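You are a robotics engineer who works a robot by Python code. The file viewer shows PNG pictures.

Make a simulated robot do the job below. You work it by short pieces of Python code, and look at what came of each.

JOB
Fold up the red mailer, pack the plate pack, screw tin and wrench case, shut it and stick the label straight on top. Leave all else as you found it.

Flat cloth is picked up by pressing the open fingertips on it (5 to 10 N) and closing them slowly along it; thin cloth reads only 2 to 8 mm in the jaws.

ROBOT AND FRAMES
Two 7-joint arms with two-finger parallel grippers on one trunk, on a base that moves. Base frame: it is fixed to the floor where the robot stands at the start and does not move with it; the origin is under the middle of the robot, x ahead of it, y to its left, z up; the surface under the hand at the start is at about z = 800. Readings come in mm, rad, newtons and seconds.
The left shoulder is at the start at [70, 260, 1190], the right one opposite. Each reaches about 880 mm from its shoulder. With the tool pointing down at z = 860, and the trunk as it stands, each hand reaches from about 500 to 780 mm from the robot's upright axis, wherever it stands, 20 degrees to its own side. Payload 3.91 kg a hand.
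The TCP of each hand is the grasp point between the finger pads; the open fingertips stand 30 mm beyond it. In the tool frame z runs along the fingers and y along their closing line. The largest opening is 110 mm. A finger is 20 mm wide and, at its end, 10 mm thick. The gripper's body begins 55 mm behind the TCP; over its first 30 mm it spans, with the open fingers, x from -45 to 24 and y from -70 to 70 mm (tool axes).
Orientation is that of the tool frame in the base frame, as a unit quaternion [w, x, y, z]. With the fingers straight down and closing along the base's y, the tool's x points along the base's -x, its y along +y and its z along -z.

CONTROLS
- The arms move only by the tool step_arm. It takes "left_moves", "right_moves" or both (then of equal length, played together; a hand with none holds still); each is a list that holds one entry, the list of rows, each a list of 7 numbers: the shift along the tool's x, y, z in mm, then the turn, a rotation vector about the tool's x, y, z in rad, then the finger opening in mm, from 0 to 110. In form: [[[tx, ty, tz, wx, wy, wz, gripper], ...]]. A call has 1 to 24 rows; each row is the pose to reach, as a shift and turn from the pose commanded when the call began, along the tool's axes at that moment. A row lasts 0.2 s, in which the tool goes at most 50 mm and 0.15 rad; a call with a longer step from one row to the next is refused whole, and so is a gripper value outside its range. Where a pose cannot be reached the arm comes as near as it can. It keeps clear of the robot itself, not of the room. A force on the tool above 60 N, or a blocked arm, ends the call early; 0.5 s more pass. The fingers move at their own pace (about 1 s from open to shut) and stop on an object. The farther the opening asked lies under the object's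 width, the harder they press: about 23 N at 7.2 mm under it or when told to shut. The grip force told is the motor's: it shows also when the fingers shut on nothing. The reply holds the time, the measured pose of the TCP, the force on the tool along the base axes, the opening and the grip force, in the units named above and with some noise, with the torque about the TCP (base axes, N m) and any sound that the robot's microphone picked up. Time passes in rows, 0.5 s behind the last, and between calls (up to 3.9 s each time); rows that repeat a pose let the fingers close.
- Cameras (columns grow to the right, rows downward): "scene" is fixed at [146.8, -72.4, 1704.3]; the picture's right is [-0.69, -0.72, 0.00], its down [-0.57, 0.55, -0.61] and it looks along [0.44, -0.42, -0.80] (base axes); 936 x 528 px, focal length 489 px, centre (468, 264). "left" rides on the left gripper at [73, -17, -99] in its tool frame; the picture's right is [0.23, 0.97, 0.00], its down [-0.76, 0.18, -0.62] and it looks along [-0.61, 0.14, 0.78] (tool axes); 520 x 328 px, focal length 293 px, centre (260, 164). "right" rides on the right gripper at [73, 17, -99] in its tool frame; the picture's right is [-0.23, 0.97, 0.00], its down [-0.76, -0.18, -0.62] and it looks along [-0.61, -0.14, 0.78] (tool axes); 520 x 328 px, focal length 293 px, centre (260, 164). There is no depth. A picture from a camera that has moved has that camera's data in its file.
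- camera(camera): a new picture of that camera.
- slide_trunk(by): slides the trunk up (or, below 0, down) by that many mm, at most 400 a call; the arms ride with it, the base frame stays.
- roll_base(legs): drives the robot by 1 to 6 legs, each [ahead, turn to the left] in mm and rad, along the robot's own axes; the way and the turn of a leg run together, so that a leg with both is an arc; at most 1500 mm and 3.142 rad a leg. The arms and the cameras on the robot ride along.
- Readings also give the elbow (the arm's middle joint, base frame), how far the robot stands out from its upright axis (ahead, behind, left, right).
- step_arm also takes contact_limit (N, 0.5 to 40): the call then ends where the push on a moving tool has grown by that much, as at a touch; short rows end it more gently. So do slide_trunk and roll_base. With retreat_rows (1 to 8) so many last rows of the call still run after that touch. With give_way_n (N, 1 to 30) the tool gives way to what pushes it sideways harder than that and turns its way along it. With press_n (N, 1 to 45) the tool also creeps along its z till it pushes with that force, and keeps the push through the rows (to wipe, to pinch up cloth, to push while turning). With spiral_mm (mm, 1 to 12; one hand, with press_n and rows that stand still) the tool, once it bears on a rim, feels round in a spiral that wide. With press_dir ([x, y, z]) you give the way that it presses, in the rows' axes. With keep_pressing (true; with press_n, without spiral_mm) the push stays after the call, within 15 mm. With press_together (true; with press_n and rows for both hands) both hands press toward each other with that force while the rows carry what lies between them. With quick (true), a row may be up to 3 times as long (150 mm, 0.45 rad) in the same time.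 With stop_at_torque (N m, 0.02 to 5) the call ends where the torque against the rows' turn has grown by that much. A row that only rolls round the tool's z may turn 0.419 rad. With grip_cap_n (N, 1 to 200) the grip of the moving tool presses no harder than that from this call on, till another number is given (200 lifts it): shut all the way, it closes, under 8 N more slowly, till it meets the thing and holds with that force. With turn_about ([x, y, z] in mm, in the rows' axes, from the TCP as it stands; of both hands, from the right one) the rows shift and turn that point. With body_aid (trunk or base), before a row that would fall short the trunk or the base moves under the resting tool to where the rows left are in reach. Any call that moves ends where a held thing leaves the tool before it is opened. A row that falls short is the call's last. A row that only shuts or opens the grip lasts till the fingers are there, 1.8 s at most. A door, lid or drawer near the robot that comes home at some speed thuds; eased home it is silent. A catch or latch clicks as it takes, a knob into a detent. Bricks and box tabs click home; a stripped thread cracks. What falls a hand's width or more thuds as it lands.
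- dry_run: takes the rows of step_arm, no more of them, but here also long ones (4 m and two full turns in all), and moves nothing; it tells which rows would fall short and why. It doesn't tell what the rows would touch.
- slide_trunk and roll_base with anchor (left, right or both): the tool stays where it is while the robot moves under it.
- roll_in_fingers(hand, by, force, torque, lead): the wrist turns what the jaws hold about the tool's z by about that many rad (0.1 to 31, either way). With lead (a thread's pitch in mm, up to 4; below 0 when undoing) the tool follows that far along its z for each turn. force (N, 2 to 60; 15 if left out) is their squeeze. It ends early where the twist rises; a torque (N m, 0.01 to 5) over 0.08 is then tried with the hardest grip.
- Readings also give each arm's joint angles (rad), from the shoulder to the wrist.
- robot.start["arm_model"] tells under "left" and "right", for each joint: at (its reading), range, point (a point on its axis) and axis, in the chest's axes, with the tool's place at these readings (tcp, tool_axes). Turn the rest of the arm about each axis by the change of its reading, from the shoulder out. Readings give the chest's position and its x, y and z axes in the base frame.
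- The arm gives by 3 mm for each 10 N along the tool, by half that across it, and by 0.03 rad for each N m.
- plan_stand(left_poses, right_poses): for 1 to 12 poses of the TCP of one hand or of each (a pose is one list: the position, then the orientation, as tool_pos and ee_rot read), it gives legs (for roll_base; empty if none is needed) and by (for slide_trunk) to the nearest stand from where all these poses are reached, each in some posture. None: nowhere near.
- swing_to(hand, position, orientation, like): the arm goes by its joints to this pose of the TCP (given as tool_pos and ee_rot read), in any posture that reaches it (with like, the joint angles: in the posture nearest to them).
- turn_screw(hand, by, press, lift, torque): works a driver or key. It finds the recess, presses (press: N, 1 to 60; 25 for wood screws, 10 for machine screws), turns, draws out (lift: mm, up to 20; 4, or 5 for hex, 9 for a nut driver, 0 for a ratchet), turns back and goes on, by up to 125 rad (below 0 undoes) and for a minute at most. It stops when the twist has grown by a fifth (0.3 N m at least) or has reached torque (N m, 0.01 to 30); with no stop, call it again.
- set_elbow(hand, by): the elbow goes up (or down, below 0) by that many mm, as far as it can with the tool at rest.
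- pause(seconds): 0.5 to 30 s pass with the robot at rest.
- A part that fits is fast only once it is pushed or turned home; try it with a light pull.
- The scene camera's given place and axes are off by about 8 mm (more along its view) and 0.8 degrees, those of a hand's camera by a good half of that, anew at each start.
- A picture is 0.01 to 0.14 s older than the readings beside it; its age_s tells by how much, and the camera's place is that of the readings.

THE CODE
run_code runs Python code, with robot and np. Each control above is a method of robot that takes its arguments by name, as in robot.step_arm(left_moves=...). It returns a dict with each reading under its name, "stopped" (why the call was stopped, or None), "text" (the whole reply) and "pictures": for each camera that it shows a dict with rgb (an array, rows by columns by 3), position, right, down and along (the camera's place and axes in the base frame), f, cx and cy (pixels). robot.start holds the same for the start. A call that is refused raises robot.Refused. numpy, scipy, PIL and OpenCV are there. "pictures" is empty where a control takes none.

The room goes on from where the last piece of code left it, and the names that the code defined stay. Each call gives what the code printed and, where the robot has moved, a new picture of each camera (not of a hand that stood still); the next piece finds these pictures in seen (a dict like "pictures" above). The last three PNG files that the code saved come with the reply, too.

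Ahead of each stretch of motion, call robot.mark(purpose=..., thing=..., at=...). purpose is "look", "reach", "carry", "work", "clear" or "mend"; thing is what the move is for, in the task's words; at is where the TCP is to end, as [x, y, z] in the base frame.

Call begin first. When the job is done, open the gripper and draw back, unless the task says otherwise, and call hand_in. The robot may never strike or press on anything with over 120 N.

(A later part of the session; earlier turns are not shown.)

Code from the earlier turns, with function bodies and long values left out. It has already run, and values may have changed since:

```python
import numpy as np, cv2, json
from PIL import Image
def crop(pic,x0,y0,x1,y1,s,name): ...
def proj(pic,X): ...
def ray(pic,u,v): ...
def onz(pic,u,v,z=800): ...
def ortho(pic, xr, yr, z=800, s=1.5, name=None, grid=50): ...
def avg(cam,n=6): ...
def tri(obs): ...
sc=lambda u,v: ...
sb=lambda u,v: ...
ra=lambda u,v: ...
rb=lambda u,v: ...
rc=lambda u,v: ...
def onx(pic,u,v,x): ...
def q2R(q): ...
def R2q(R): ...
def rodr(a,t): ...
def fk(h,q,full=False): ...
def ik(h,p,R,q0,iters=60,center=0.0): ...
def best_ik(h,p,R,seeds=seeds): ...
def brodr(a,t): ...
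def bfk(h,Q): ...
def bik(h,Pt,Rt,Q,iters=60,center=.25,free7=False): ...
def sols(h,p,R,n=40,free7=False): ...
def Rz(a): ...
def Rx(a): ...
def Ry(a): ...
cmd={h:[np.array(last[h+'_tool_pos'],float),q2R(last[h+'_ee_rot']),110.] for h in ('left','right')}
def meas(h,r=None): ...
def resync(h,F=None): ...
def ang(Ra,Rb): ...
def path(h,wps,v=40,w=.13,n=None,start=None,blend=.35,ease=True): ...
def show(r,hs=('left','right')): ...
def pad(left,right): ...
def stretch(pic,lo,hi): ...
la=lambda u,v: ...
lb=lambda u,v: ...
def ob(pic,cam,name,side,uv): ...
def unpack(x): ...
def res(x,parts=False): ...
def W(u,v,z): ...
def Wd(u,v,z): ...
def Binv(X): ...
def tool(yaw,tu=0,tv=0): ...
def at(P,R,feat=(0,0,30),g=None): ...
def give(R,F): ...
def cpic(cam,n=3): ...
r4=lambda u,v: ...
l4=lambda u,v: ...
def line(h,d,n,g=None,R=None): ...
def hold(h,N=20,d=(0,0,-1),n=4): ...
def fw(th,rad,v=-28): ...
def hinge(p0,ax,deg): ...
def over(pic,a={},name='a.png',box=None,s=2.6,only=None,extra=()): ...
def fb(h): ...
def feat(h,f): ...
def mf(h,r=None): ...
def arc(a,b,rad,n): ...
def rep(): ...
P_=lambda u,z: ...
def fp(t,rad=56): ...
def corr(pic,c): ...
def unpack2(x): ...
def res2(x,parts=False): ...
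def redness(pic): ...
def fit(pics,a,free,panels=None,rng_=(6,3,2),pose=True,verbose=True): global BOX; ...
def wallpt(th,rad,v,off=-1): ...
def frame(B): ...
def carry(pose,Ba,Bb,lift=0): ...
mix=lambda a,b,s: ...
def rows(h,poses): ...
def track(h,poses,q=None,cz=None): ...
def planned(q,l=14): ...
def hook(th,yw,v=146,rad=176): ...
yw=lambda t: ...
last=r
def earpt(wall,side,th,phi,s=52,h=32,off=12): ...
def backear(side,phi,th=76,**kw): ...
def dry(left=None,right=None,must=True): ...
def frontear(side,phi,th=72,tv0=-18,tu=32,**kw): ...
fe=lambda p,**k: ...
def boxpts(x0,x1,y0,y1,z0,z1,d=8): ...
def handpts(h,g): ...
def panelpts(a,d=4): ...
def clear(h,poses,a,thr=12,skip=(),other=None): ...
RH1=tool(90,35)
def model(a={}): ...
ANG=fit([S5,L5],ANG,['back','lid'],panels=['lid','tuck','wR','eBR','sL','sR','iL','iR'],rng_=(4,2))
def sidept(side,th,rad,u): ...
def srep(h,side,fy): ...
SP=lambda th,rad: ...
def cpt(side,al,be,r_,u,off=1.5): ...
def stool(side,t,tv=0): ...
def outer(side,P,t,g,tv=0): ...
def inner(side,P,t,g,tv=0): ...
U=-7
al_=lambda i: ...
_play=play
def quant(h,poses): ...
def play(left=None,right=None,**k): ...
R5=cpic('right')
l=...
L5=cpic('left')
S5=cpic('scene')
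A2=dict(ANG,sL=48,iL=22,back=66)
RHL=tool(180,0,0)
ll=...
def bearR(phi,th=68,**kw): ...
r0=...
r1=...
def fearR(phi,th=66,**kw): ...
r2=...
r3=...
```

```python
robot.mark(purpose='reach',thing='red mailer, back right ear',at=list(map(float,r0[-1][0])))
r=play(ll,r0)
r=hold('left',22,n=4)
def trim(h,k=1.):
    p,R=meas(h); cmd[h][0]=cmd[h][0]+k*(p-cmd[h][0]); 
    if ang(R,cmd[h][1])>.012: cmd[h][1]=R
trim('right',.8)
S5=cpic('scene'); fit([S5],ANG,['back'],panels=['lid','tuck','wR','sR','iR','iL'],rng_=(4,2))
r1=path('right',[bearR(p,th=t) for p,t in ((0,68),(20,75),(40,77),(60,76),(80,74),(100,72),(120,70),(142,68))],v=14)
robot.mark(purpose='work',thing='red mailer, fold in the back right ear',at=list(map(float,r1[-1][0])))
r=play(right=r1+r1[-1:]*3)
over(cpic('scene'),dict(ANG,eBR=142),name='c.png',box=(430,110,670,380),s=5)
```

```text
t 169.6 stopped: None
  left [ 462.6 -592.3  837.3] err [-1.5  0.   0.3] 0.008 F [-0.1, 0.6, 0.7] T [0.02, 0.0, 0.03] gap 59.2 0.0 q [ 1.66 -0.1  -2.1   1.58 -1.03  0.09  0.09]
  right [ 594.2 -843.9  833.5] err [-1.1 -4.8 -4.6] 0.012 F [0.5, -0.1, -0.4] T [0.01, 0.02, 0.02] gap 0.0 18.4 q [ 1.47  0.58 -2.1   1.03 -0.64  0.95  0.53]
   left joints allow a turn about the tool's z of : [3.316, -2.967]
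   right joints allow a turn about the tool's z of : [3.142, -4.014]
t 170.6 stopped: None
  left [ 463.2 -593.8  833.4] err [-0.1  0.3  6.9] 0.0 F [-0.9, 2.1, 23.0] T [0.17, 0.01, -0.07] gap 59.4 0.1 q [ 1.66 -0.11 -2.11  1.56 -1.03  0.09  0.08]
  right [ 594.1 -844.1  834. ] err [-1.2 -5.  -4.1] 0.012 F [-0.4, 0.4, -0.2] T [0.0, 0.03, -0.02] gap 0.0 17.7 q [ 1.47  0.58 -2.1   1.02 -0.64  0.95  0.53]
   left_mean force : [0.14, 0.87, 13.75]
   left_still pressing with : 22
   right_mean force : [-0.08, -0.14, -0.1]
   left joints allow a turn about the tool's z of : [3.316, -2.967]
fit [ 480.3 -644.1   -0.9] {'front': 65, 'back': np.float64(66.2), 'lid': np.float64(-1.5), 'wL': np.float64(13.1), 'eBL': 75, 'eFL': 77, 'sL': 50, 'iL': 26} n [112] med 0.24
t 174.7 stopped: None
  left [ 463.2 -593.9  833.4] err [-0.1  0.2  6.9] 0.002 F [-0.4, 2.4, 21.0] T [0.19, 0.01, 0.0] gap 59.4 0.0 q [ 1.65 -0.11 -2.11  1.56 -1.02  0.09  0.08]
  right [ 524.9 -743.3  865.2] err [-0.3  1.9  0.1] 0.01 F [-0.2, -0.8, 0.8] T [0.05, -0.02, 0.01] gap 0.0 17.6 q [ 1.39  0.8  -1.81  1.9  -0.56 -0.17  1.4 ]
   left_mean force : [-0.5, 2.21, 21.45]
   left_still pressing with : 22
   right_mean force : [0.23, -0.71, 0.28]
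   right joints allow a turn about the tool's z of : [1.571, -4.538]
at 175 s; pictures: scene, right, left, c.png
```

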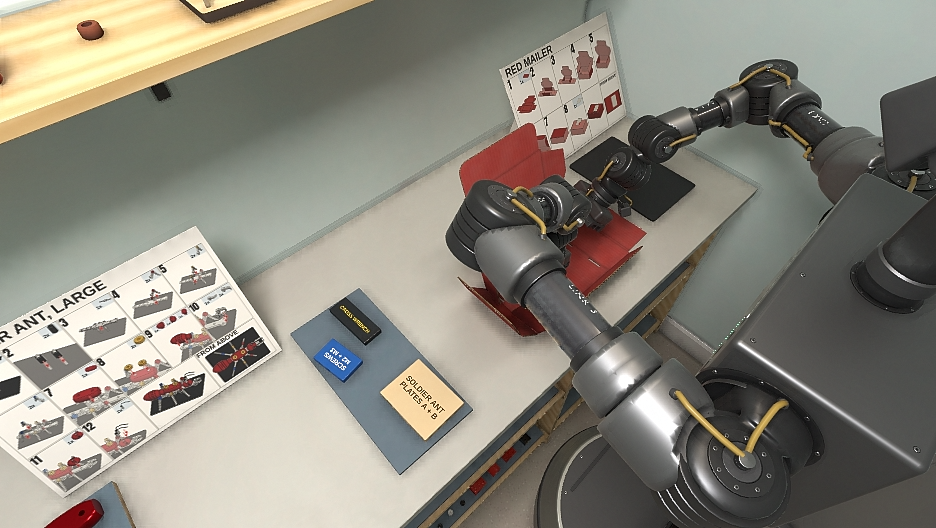

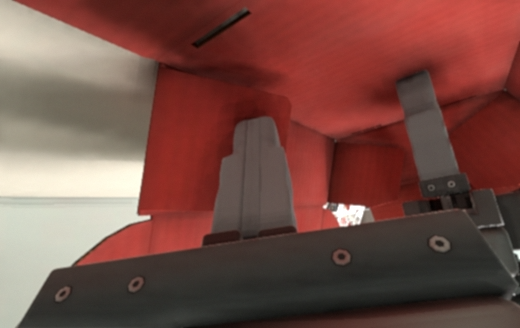

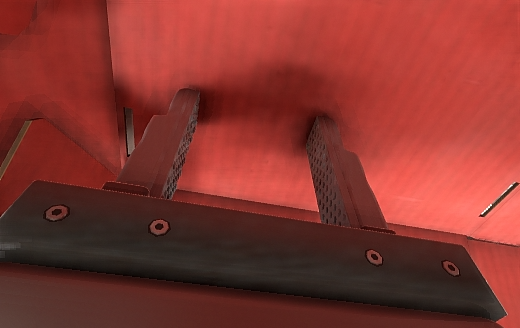

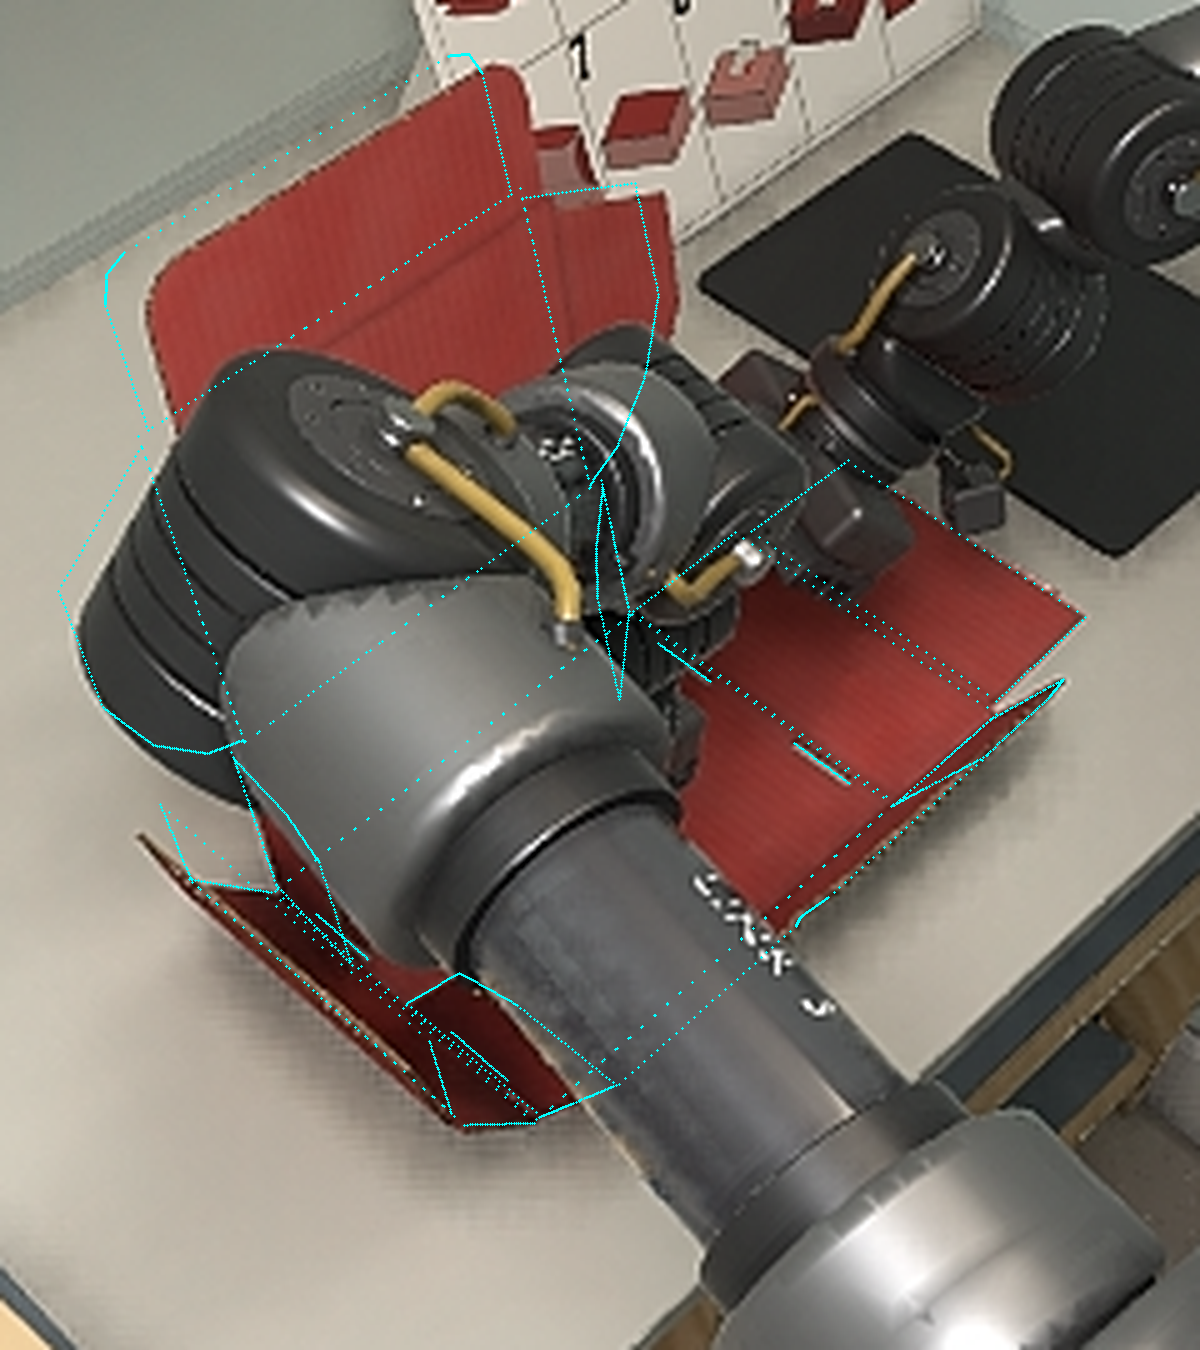

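```python
BOX=[479.,-644.5,-.9]
r2=path('right',[bearR(110,th=70),bearR(75,th=70,off=18),at(W(-15,-210,50),tool(90,40,-5),(0,0,24),0),at(W(-75,-230,45),fearR(0)[1],(0,0,24),0),at(W(-122,-215,38),fearR(0)[1],(0,0,24),0),fearR(0,s=56,h=35,off=30)],v=32)
r3=path('right',[fearR(p,th=t,off=14) for p,t in ((0,66),(20,75),(40,77),(60,75),(80,72),(100,70),(120,68),(138,68))],start=r2[-1],v=14)
dry(None,r2+r3)
robot.mark(purpose='reach',thing='red mailer, front right ear',at=list(map(float,r2[-1][0])))
r=play(right=r2)
robot.mark(purpose='work',thing='red mailer, fold in the front right ear',at=list(map(float,r3[-1][0])))
r=play(right=r3+r3[-1:]*3)
over(cpic('right'),dict(ANG,eBR=75,eFR=140,front=68),name='c.png')
```

```text
DRY every row is in reach
t 177.7 stopped: None
  left [ 463.2 -593.9  833.4] err [-0.1  0.2  6.9] 0.0 F [-0.3, 2.0, 20.6] T [0.16, 0.01, -0.03] gap 59.4 0.1 q [ 1.65 -0.11 -2.11  1.56 -1.02  0.09  0.08]
  right [ 348.7 -828.7  839. ] err [ 0.   4.  -0.5] 0.01 F [0.6, 0.0, -0.4] T [0.0, -0.02, -0.01] gap 0.0 18.3 q [ 1.25  1.22 -1.98  2.34 -0.35 -0.34  0.61]
   left_still pressing with : 22
   right joints allow a turn about the tool's z of : [2.269, -3.491]
t 181.2 stopped: None
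  left [ 463.2 -593.9  833.4] err [-0.1  0.2  6.9] 0.002 F [-1.3, 2.1, 21.3] T [0.15, 0.06, -0.01] gap 59.4 0.1 q [ 1.66 -0.11 -2.1   1.56 -1.03  0.09  0.08]
  right [ 428.1 -744.1  868.8] err [ 0.4  0.2 -1.2] 0.007 F [1.2, -1.1, 1.7] T [0.03, 0.0, 0.03] gap 0.0 18.1 q [ 1.58  0.7  -1.95  2.11 -0.83 -0.11  1.34]
   left_mean force : [-0.15, 1.97, 21.64]
   left_still pressing with : 22
   right_mean force : [0.02, -1.23, 0.42]
   right joints allow a turn about the tool's z of : [1.571, -4.363]
at 181 s; pictures: scene, right, c.png
```

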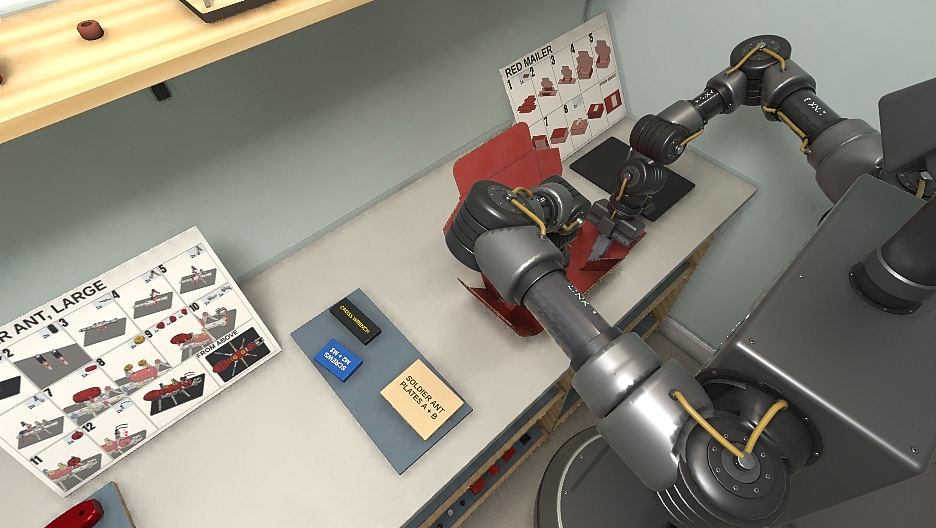

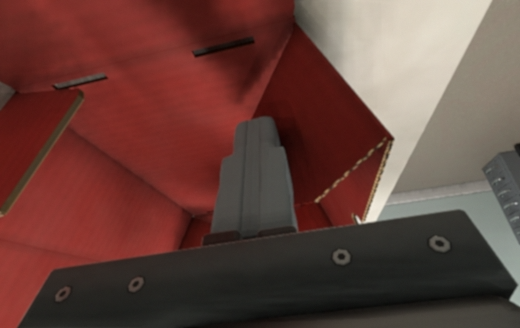

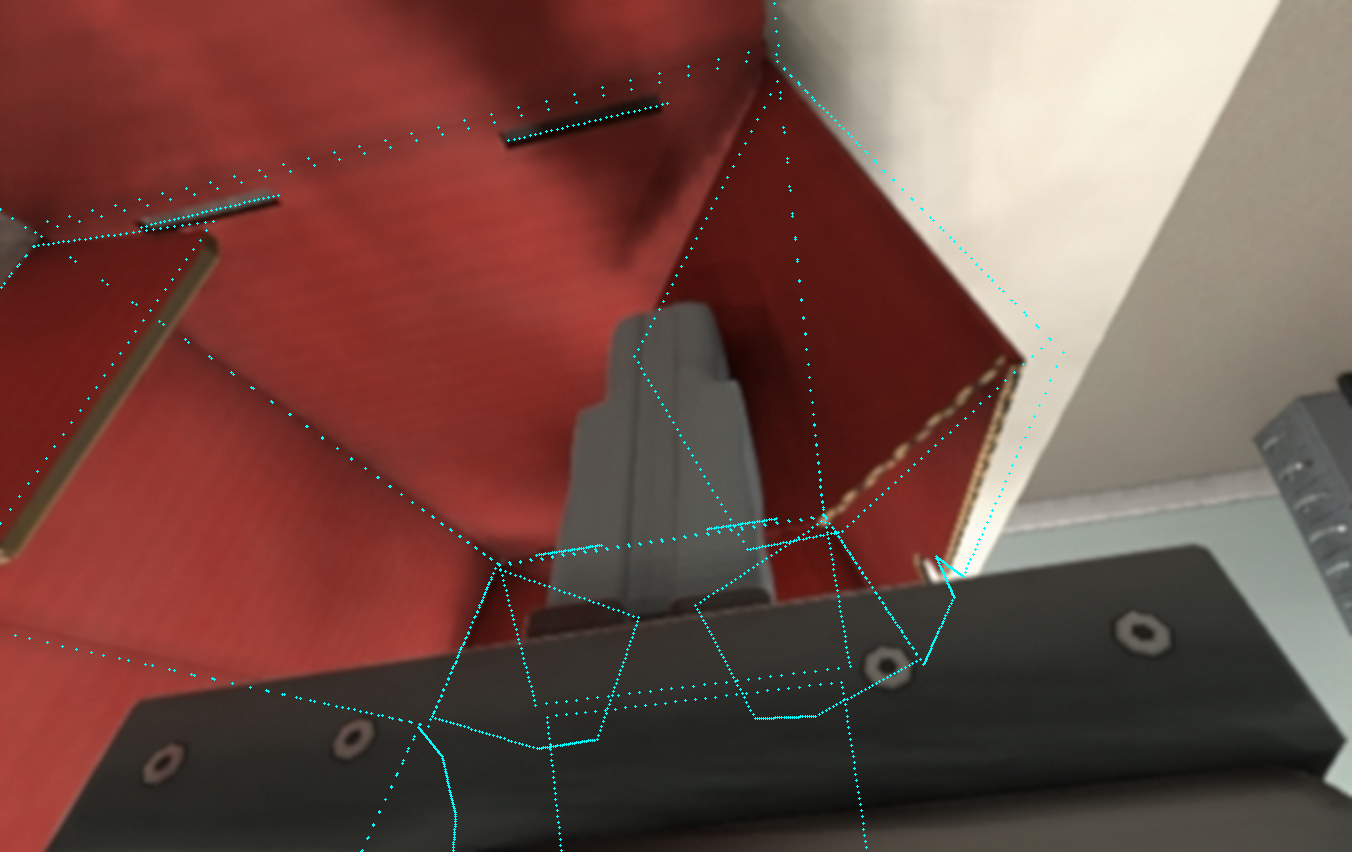

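```python
RV=tool(90,0,0)
r4=path('right',[fearR(108,th=68,off=14),fearR(74,th=68,off=18,h=36),at(W(-15,-165,98),tool(90,12,-2),g=10),at(W(0,-137,108),RV,g=88)],v=28)
r4+=r4[-1:]
ANG.update(eBR=75,eFR=76,front=68,back=67)
clear('right',r4[4:],ANG,other=('left',cmd['left'])); dry(None,r4)
robot.mark(purpose='reach',thing='red mailer, right ears',at=list(map(float,r4[-1][0])))
r=play(right=r4)
R5=cpic('right'); S5=cpic('scene'); over(R5,ANG,name='a.png'); over(S5,ANG,name='c.png',box=(430,110,670,380),s=5); crop(R5,0,0,520,328,2.6,'b.png')
```

```text
clear: {('f+', 'eFR'): (9.6, 0), ('f-', 'eFR'): (10.1, 0)}
DRY every row is in reach
t 183.3 stopped: None
  left [ 463.2 -593.9  833.4] err [-0.1  0.2  6.9] 0.003 F [-0.3, 1.3, 21.4] T [0.15, 0.05, 0.01] gap 59.4 0.1 q [ 1.65 -0.11 -2.11  1.56 -1.03  0.09  0.08]
  right [ 475.6 -779.2  936.6] err [-1.2  2.3 -1.4] 0.011 F [0.4, -0.2, 0.6] T [-0.01, -0.03, -0.01] gap 87.5 0.0 q [ 1.84  0.46 -2.    1.96 -1.2   0.11  1.49]
   left_still pressing with : 22
   right joints allow a turn about the tool's z of : [1.571, -4.538]
at 183 s; pictures: scene, right, a.png, c.png, b.png
```

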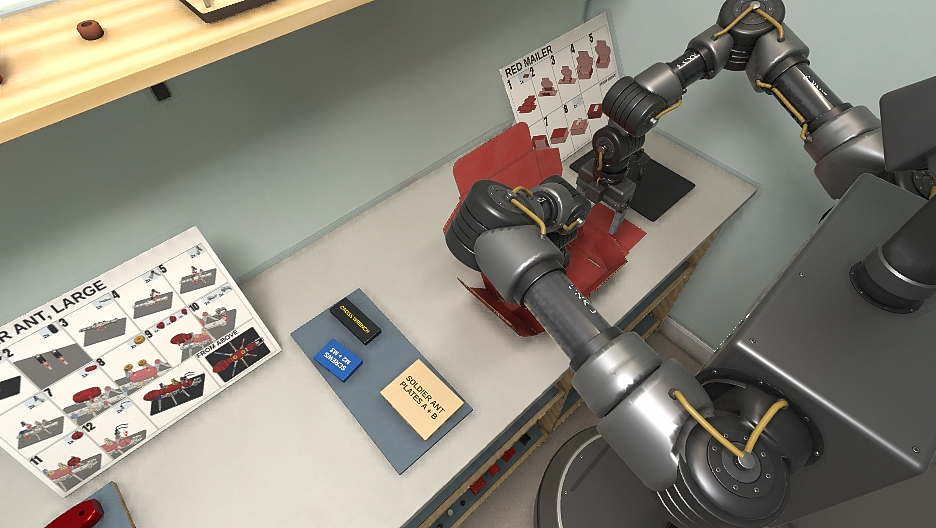

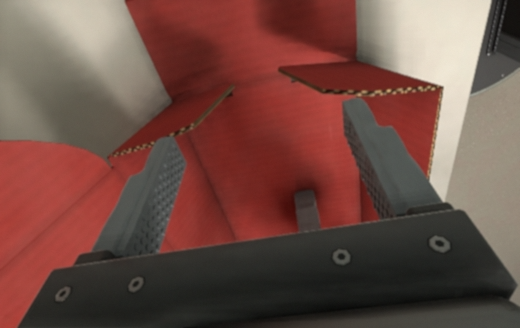

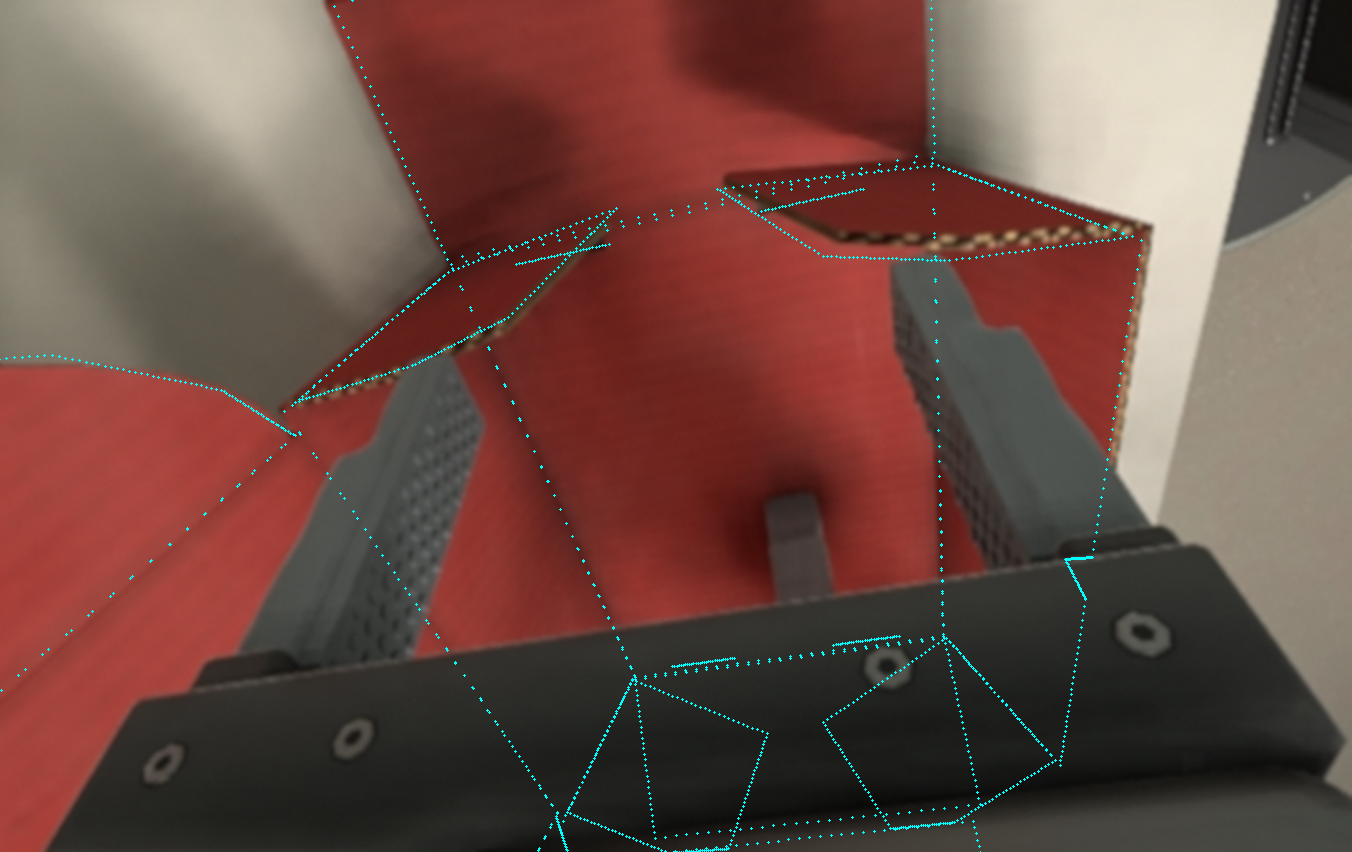

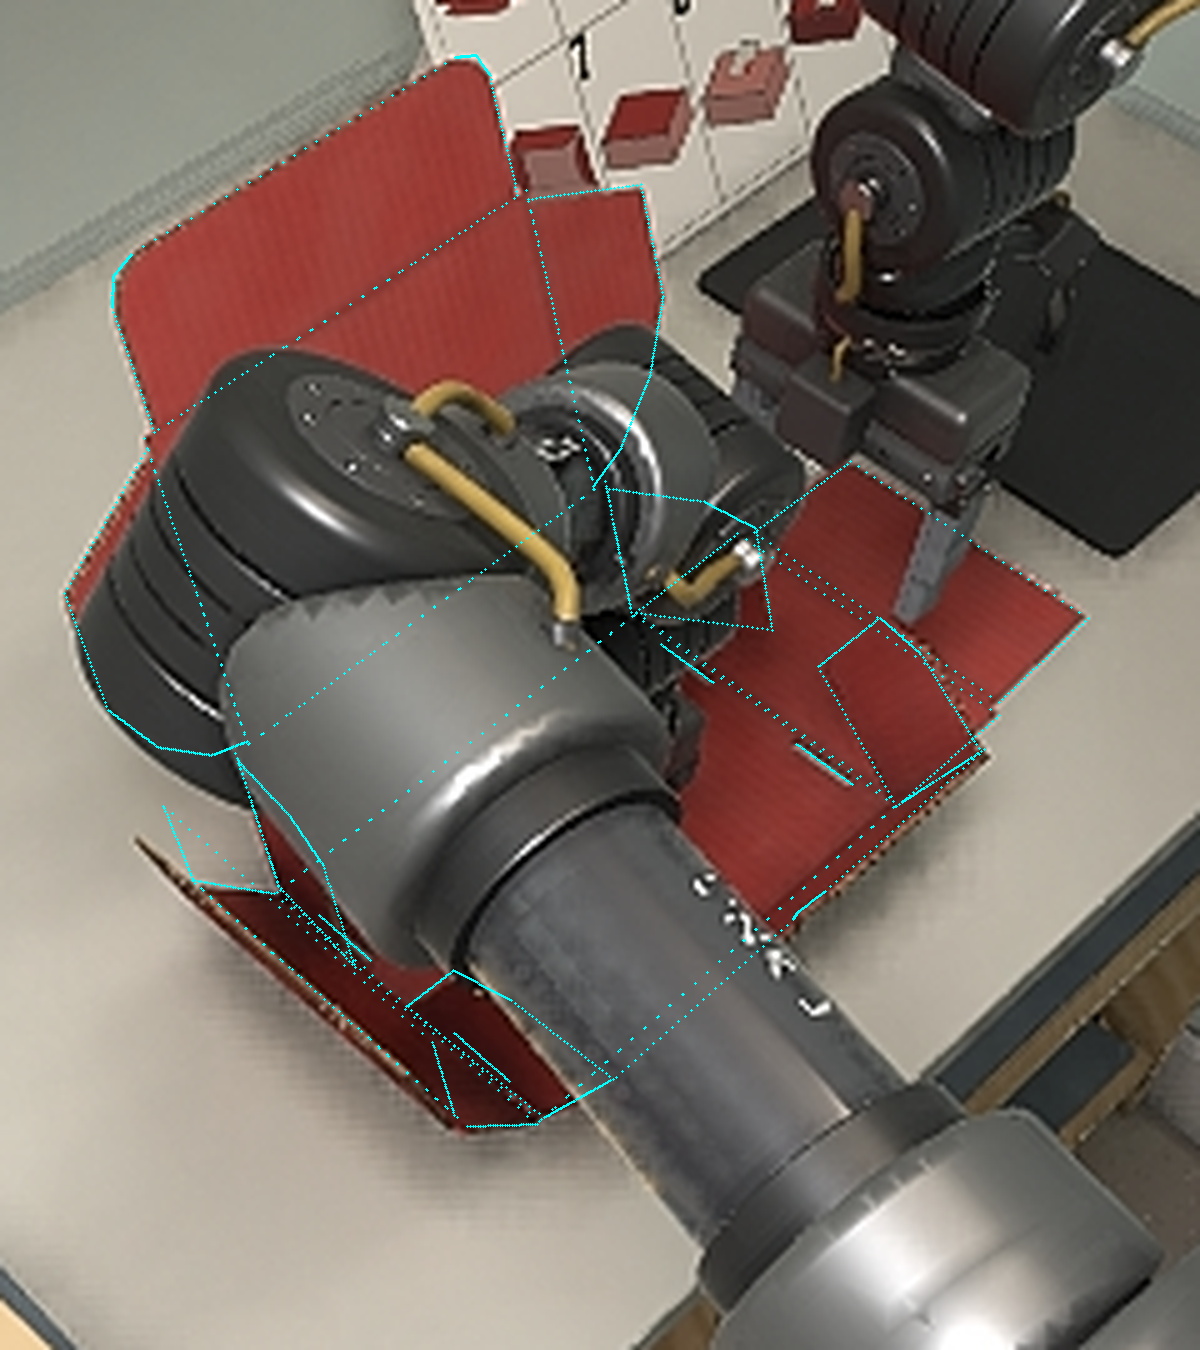

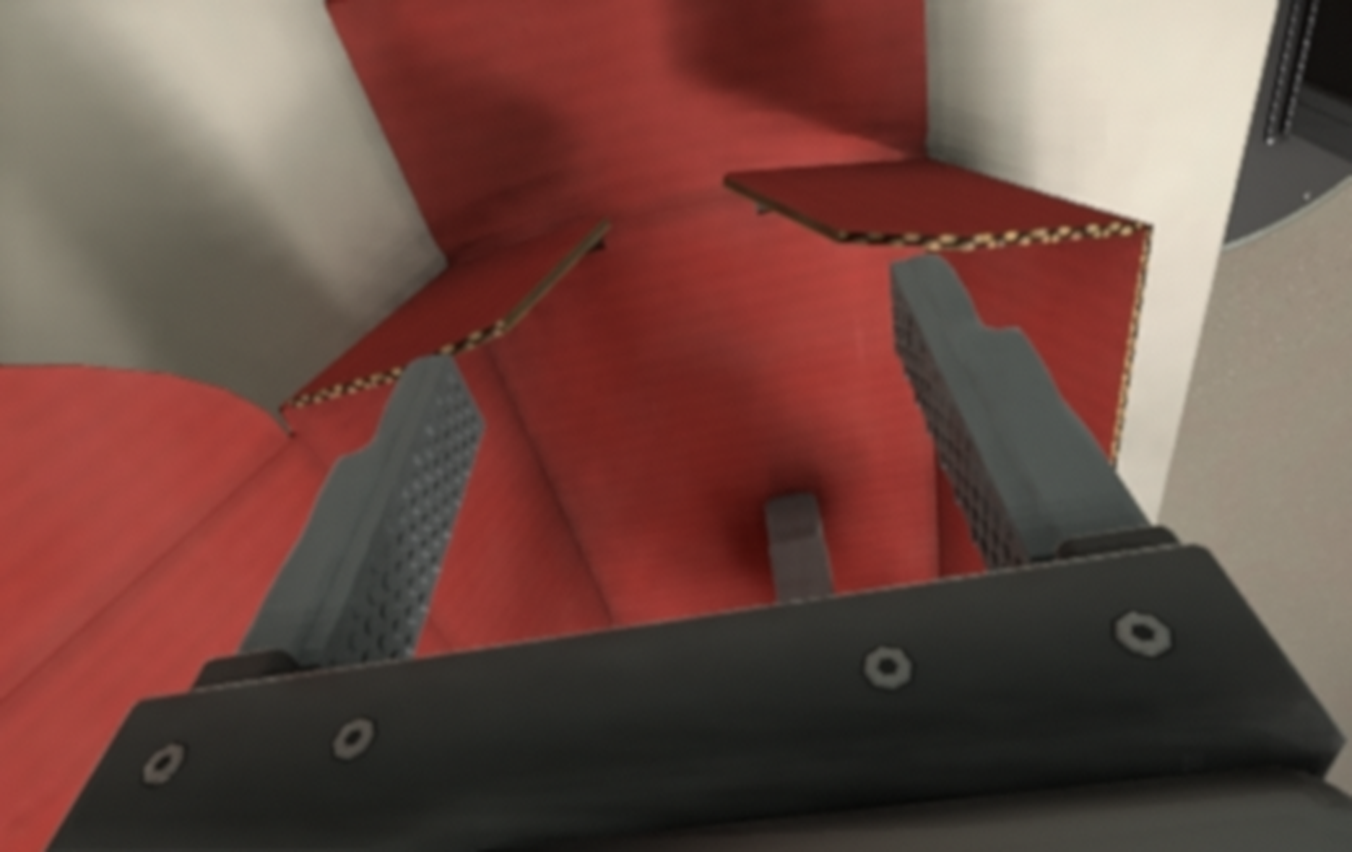

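```python
PS=cpic('scene'); PR=cpic('right'); PL=cpic('left')
over(PR,ANG,'a.png',s=2); over(PL,ANG,'b.png',s=2); Image.fromarray(PS['rgb']).save('c.png')
```

```text
at 183 s; pictures: a.png, b.png, c.png
```

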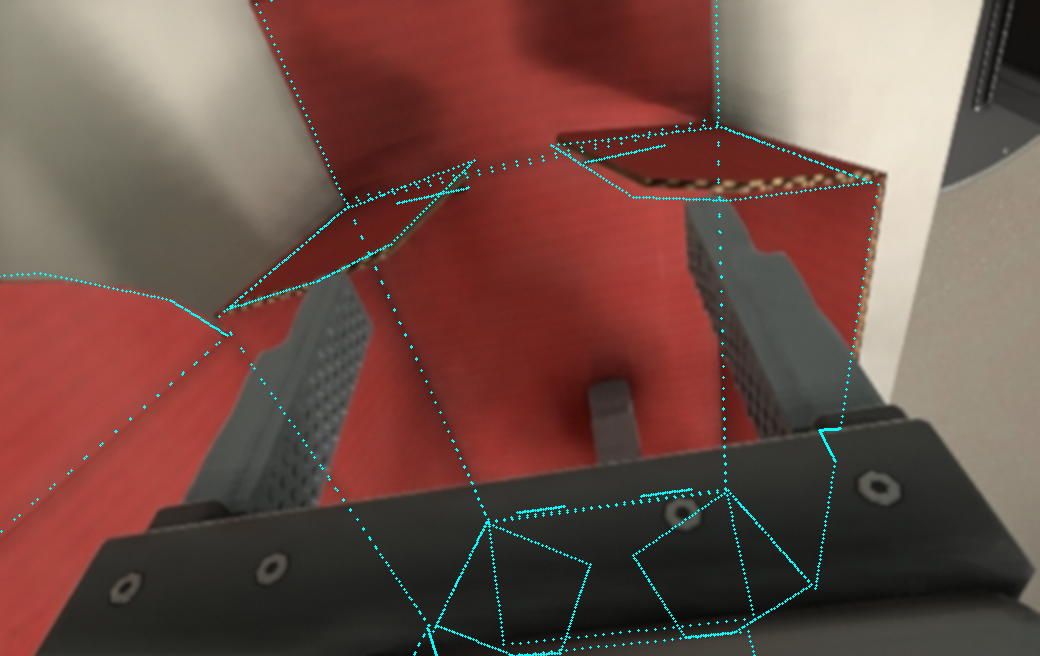

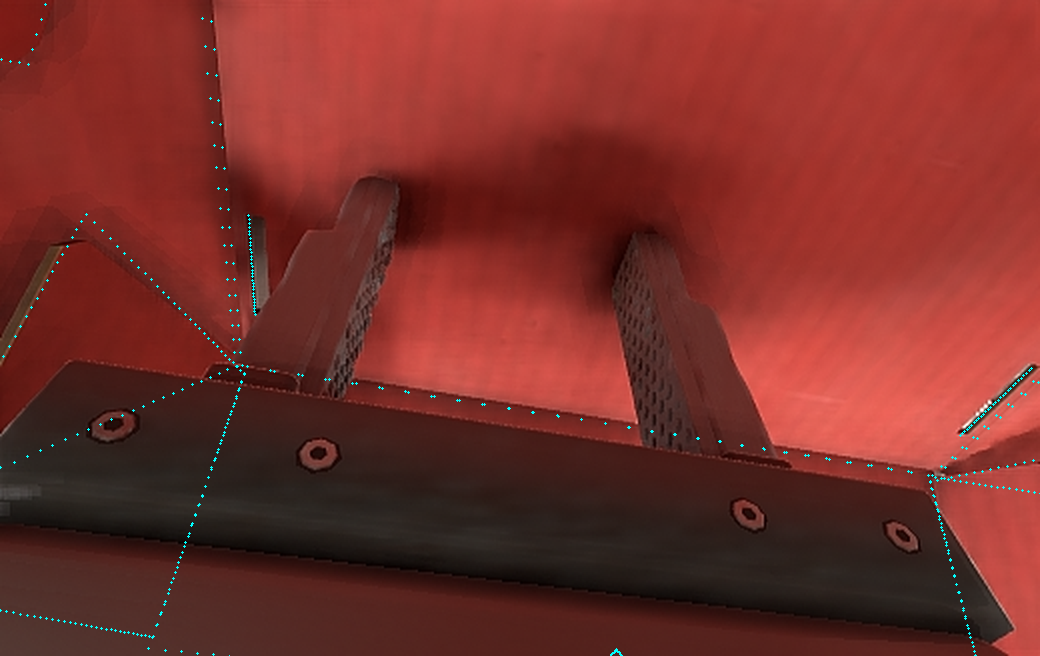

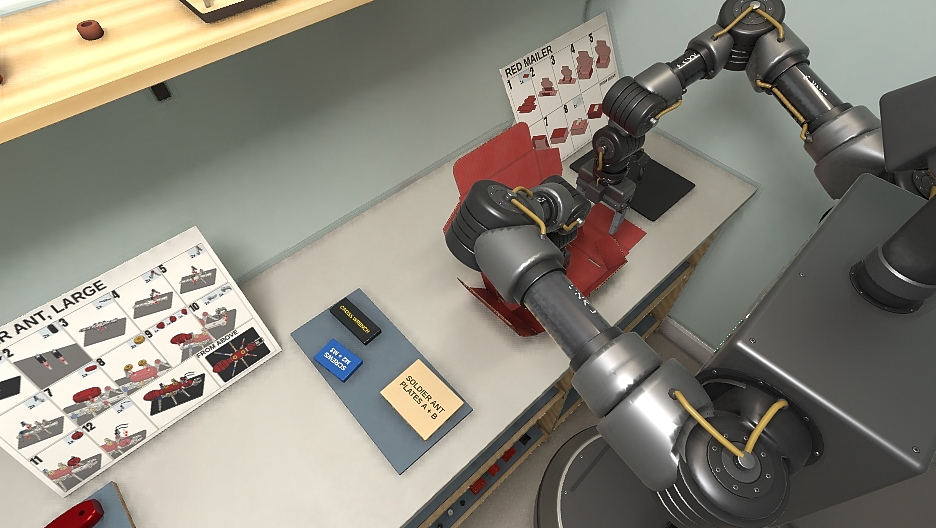

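```python
RV=tool(90,0,0)
print(cmd['right'][0],cmd['right'][2],feat('right',(0,0,30)),fb('right'),fb('left'))
for w_,th,ph in (('F',67,73),('B',67,77)):
    for t in (th,75,82,90):
        print(w_,t,Binv(earpt(w_,-1,t,ph,57,67.3,0)).round(1),Binv(earpt(w_,-1,t,ph,74,59.5,0)).round(1),Binv(earpt(w_,-1,t,ph,49,71,0)).round(1))
robot.mark(purpose='work',thing='front and back walls of the red mailer (press upright by their right ears)',at=list(map(float,W(0,-135,98))))
r=play(right=line('right',[0,0,-30],6),contact_limit=4)
print(feat('right',(0,0,30)),fb('right'),fb('left'))
PR=cpic('right'); over(PR,ANG,'a.png',s=2)
```

```text
[ 476.84809753 -781.48309865  938.        ] 88.0 [  -1.3 -135.1  106.6] [ 0.4 -0.2  0.6] [-0.3  1.3 21.4]
F 67 [ -55.6 -136.7   84.7] [ -37.6 -141.6   83.9] [ -64.1 -134.3   85.2]
F 75 [ -44.3 -136.7   80.6] [ -26.5 -141.6   77.3] [ -52.6 -134.3   82.2]
F 82 [ -34.9 -136.7   75.7] [ -17.7 -141.6   70.3] [ -43.  -134.3   78.3]
F 90 [ -25.  -136.7   68.8] [  -8.7 -141.6   61. ] [ -32.6 -134.3   72.5]
B 67 [  54.7 -132.8   85.2] [  36.4 -136.6   84.4] [  63.3 -131.    85.5]
B 75 [  43.3 -132.8   80.9] [  25.3 -136.6   77.6] [  51.8 -131.    82.4]
B 82 [  33.9 -132.8   75.9] [  16.4 -136.6   70.5] [  42.1 -131.    78.5]
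B 90 [  24.  -132.8   68.8] [   7.4 -136.6   61. ] [  31.8 -131.    72.5]
t 185.0 stopped: stopped in row 6 (right hand): the force on the tool changed by as much as was asked; the commanded pose now lies on the row's line, as far along as the tool got
  left [ 463.2 -593.9  833.4] err [-0.1  0.2  6.9] 0.002 F [-1.5, 1.9, 20.8] T [0.24, 0.02, -0.01] gap 59.4 0.1 q [ 1.65 -0.11 -2.11  1.56 -1.02  0.09  0.08]
  right [ 477.9 -778.4  917.3] err [ 0.1 -0.1  0.3] 0.0 F [0.6, -0.7, 1.1] T [-0.02, 0.05, 0.03] gap 87.4 0.1 q [ 1.8   0.46 -2.01  1.95 -1.19  0.07  1.48]
   left_still pressing with : 22
   right joints allow a turn about the tool's z of : [1.571, -4.538]
   stopped in row 6 (right hand) : the force on the tool changed by as much as was asked; the commanded pose now lies on the row's line, as far along as the tool got
[   1.  -134.2   87.3] [ 0.6 -0.7  1.1] [-1.5  1.9 20.8]
at 185 s; pictures: scene, right, a.png
```

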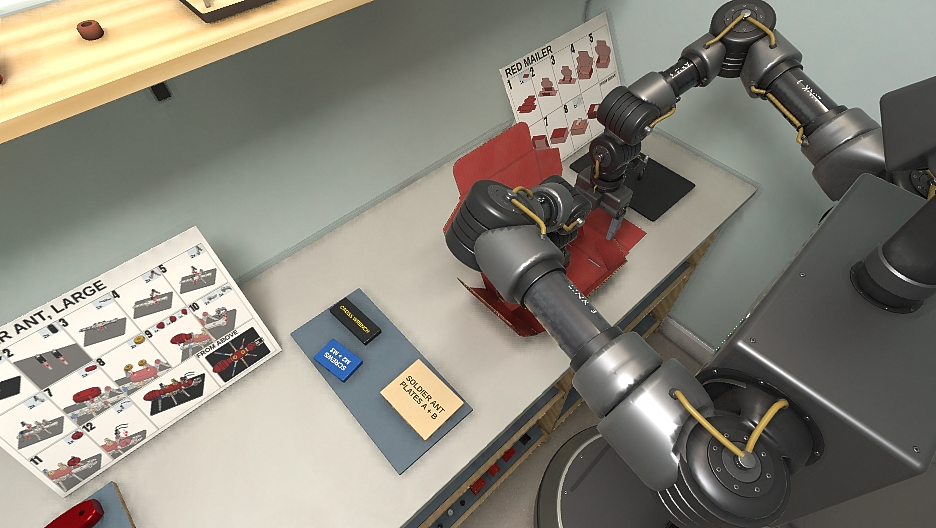

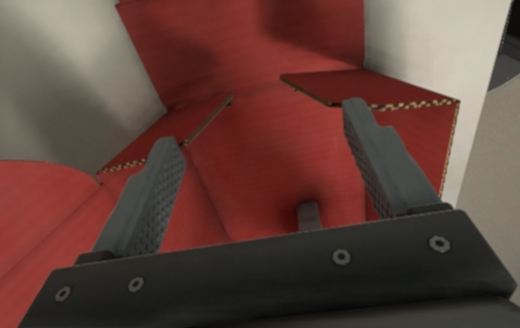

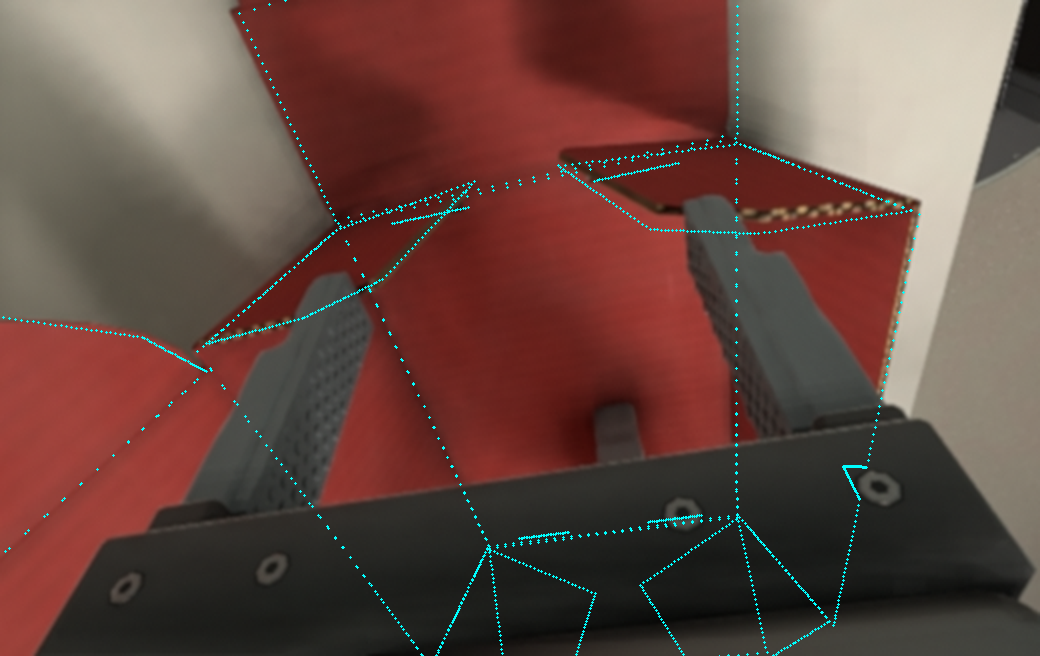

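```python
p0=cmd['right'][0].copy(); b0=Binv(p0+RV@[0,0,30]); print(b0)
P=[]
P.append(list(at(W(0.3,-134.5,82.5),RV,g=88)))
for t in np.linspace(67,88,8)[1:]:
    e=Binv(earpt('B',-1,t,75,57,67.3,0))
    P.append(list(at(W(0,-134.5,e[2]-3.5),RV,g=2*(e[0]-10))))
P.append(P[-1])
print([(Binv(p[0]).round(1).tolist(),round(p[2],1)) for p in P])
r=play(right=P)
print(feat('right',(0,0,30)),fb('right'),fb('left'))
PR=cpic('right'); A2=dict(ANG,front=88,back=88); over(PR,A2,'a.png',s=2)
```

```text
[   0.91195533 -133.79880534   86.97117908]
[([0.3, -134.5, 112.5], 88), ([0.0, -134.5, 110.1], np.float64(81.6)), ([0.0, -134.5, 108.5], np.float64(73.0)), ([0.0, -134.5, 106.6], np.float64(64.7)), ([0.0, -134.5, 104.6], np.float64(56.6)), ([0.0, -134.5, 102.3], np.float64(48.7)), ([0.0, -134.5, 99.8], np.float64(41.0)), ([0.0, -134.5, 97.2], np.float64(33.6)), ([0.0, -134.5, 97.2], np.float64(33.6))]
t 186.8 stopped: None
  left [ 463.2 -593.9  833.4] err [-0.1  0.2  6.9] 0.003 F [0.6, 2.0, 19.9] T [0.2, -0.02, -0.06] gap 59.4 0.0 q [ 1.65 -0.11 -2.11  1.56 -1.02  0.09  0.08]
  right [ 476.4 -780.2  902.1] err [-0.5 -1.2  4.9] 0.007 F [-1.0, -1.9, 12.0] T [-0.07, 0.03, 0.01] gap 32.2 0.1 q [ 1.77  0.46 -2.02  1.93 -1.18  0.04  1.46]
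   left_still pressing with : 22
   right joints allow a turn about the tool's z of : [1.571, -4.538]
[  -0.5 -135.9   72.1] [-1.  -1.9 12. ] [ 0.6  2.  19.9]
at 187 s; pictures: scene, right, a.png
```

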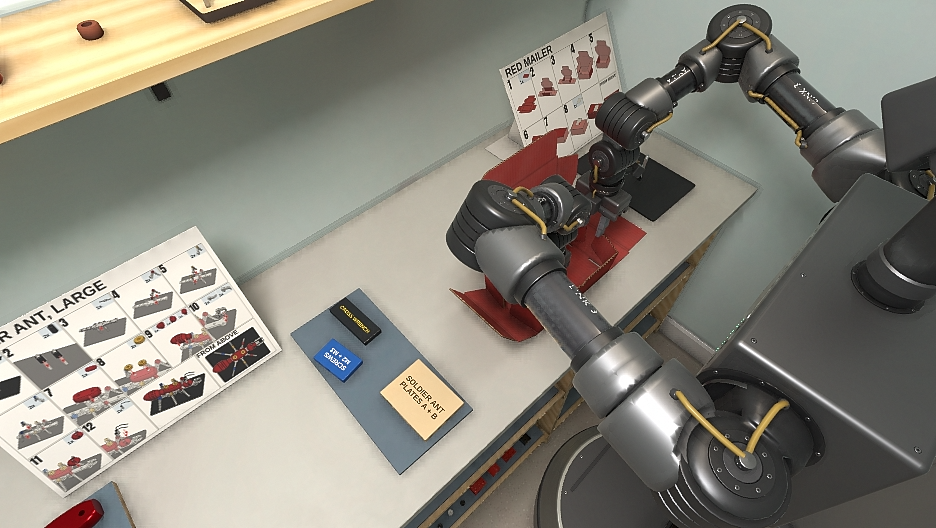

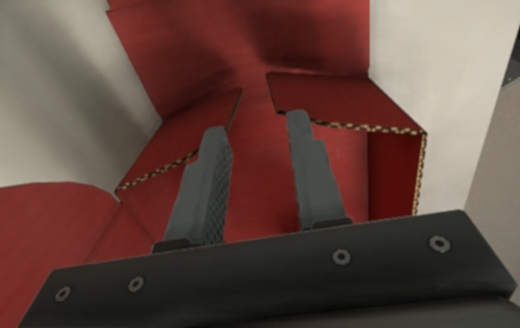

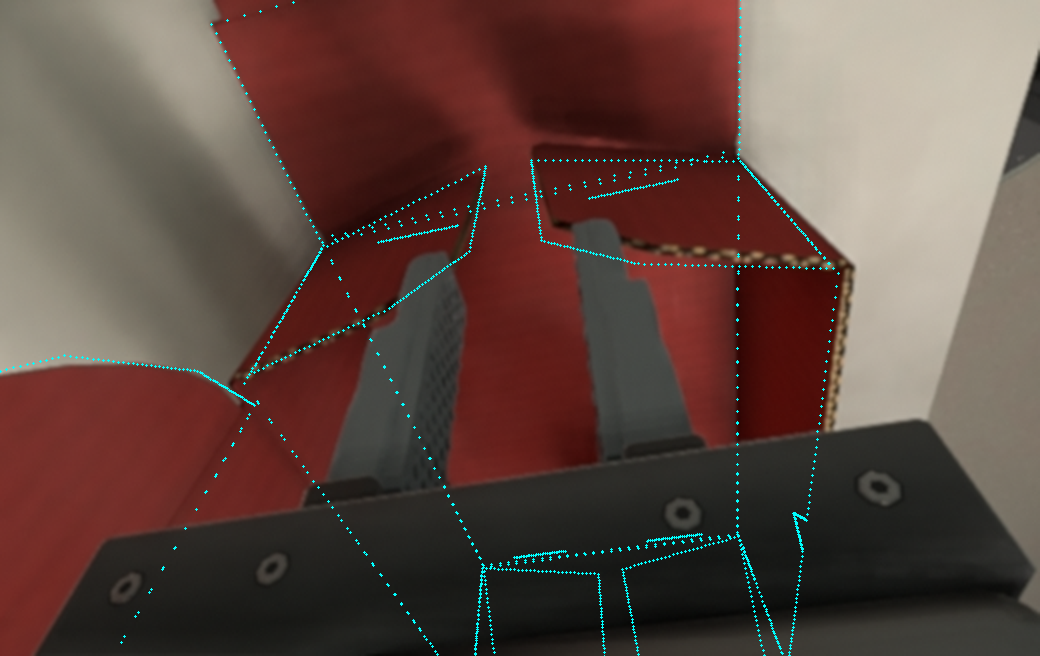

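```python
PS=cpic('scene',5); PL=cpic('left')
crop(PS,420,0,720,200,4,'a.png')
A2=dict(ANG,front=85.5,back=86,eFR=70,eBR=75)
over(PS,A2,'b.png',box=(420,100,680,360),s=4)
over(PL,A2,'c.png',s=2)
for q in [(487,149),(508,135),(500,159)]: print(onz(PS,*q))
```

```text
[ 902.34185755 -868.70413595  800.        ]
[ 904.49643466 -957.94863831  800.        ]
[ 846.44134845 -864.62670932  800.        ]
at 187 s; pictures: a.png, b.png, c.png
```

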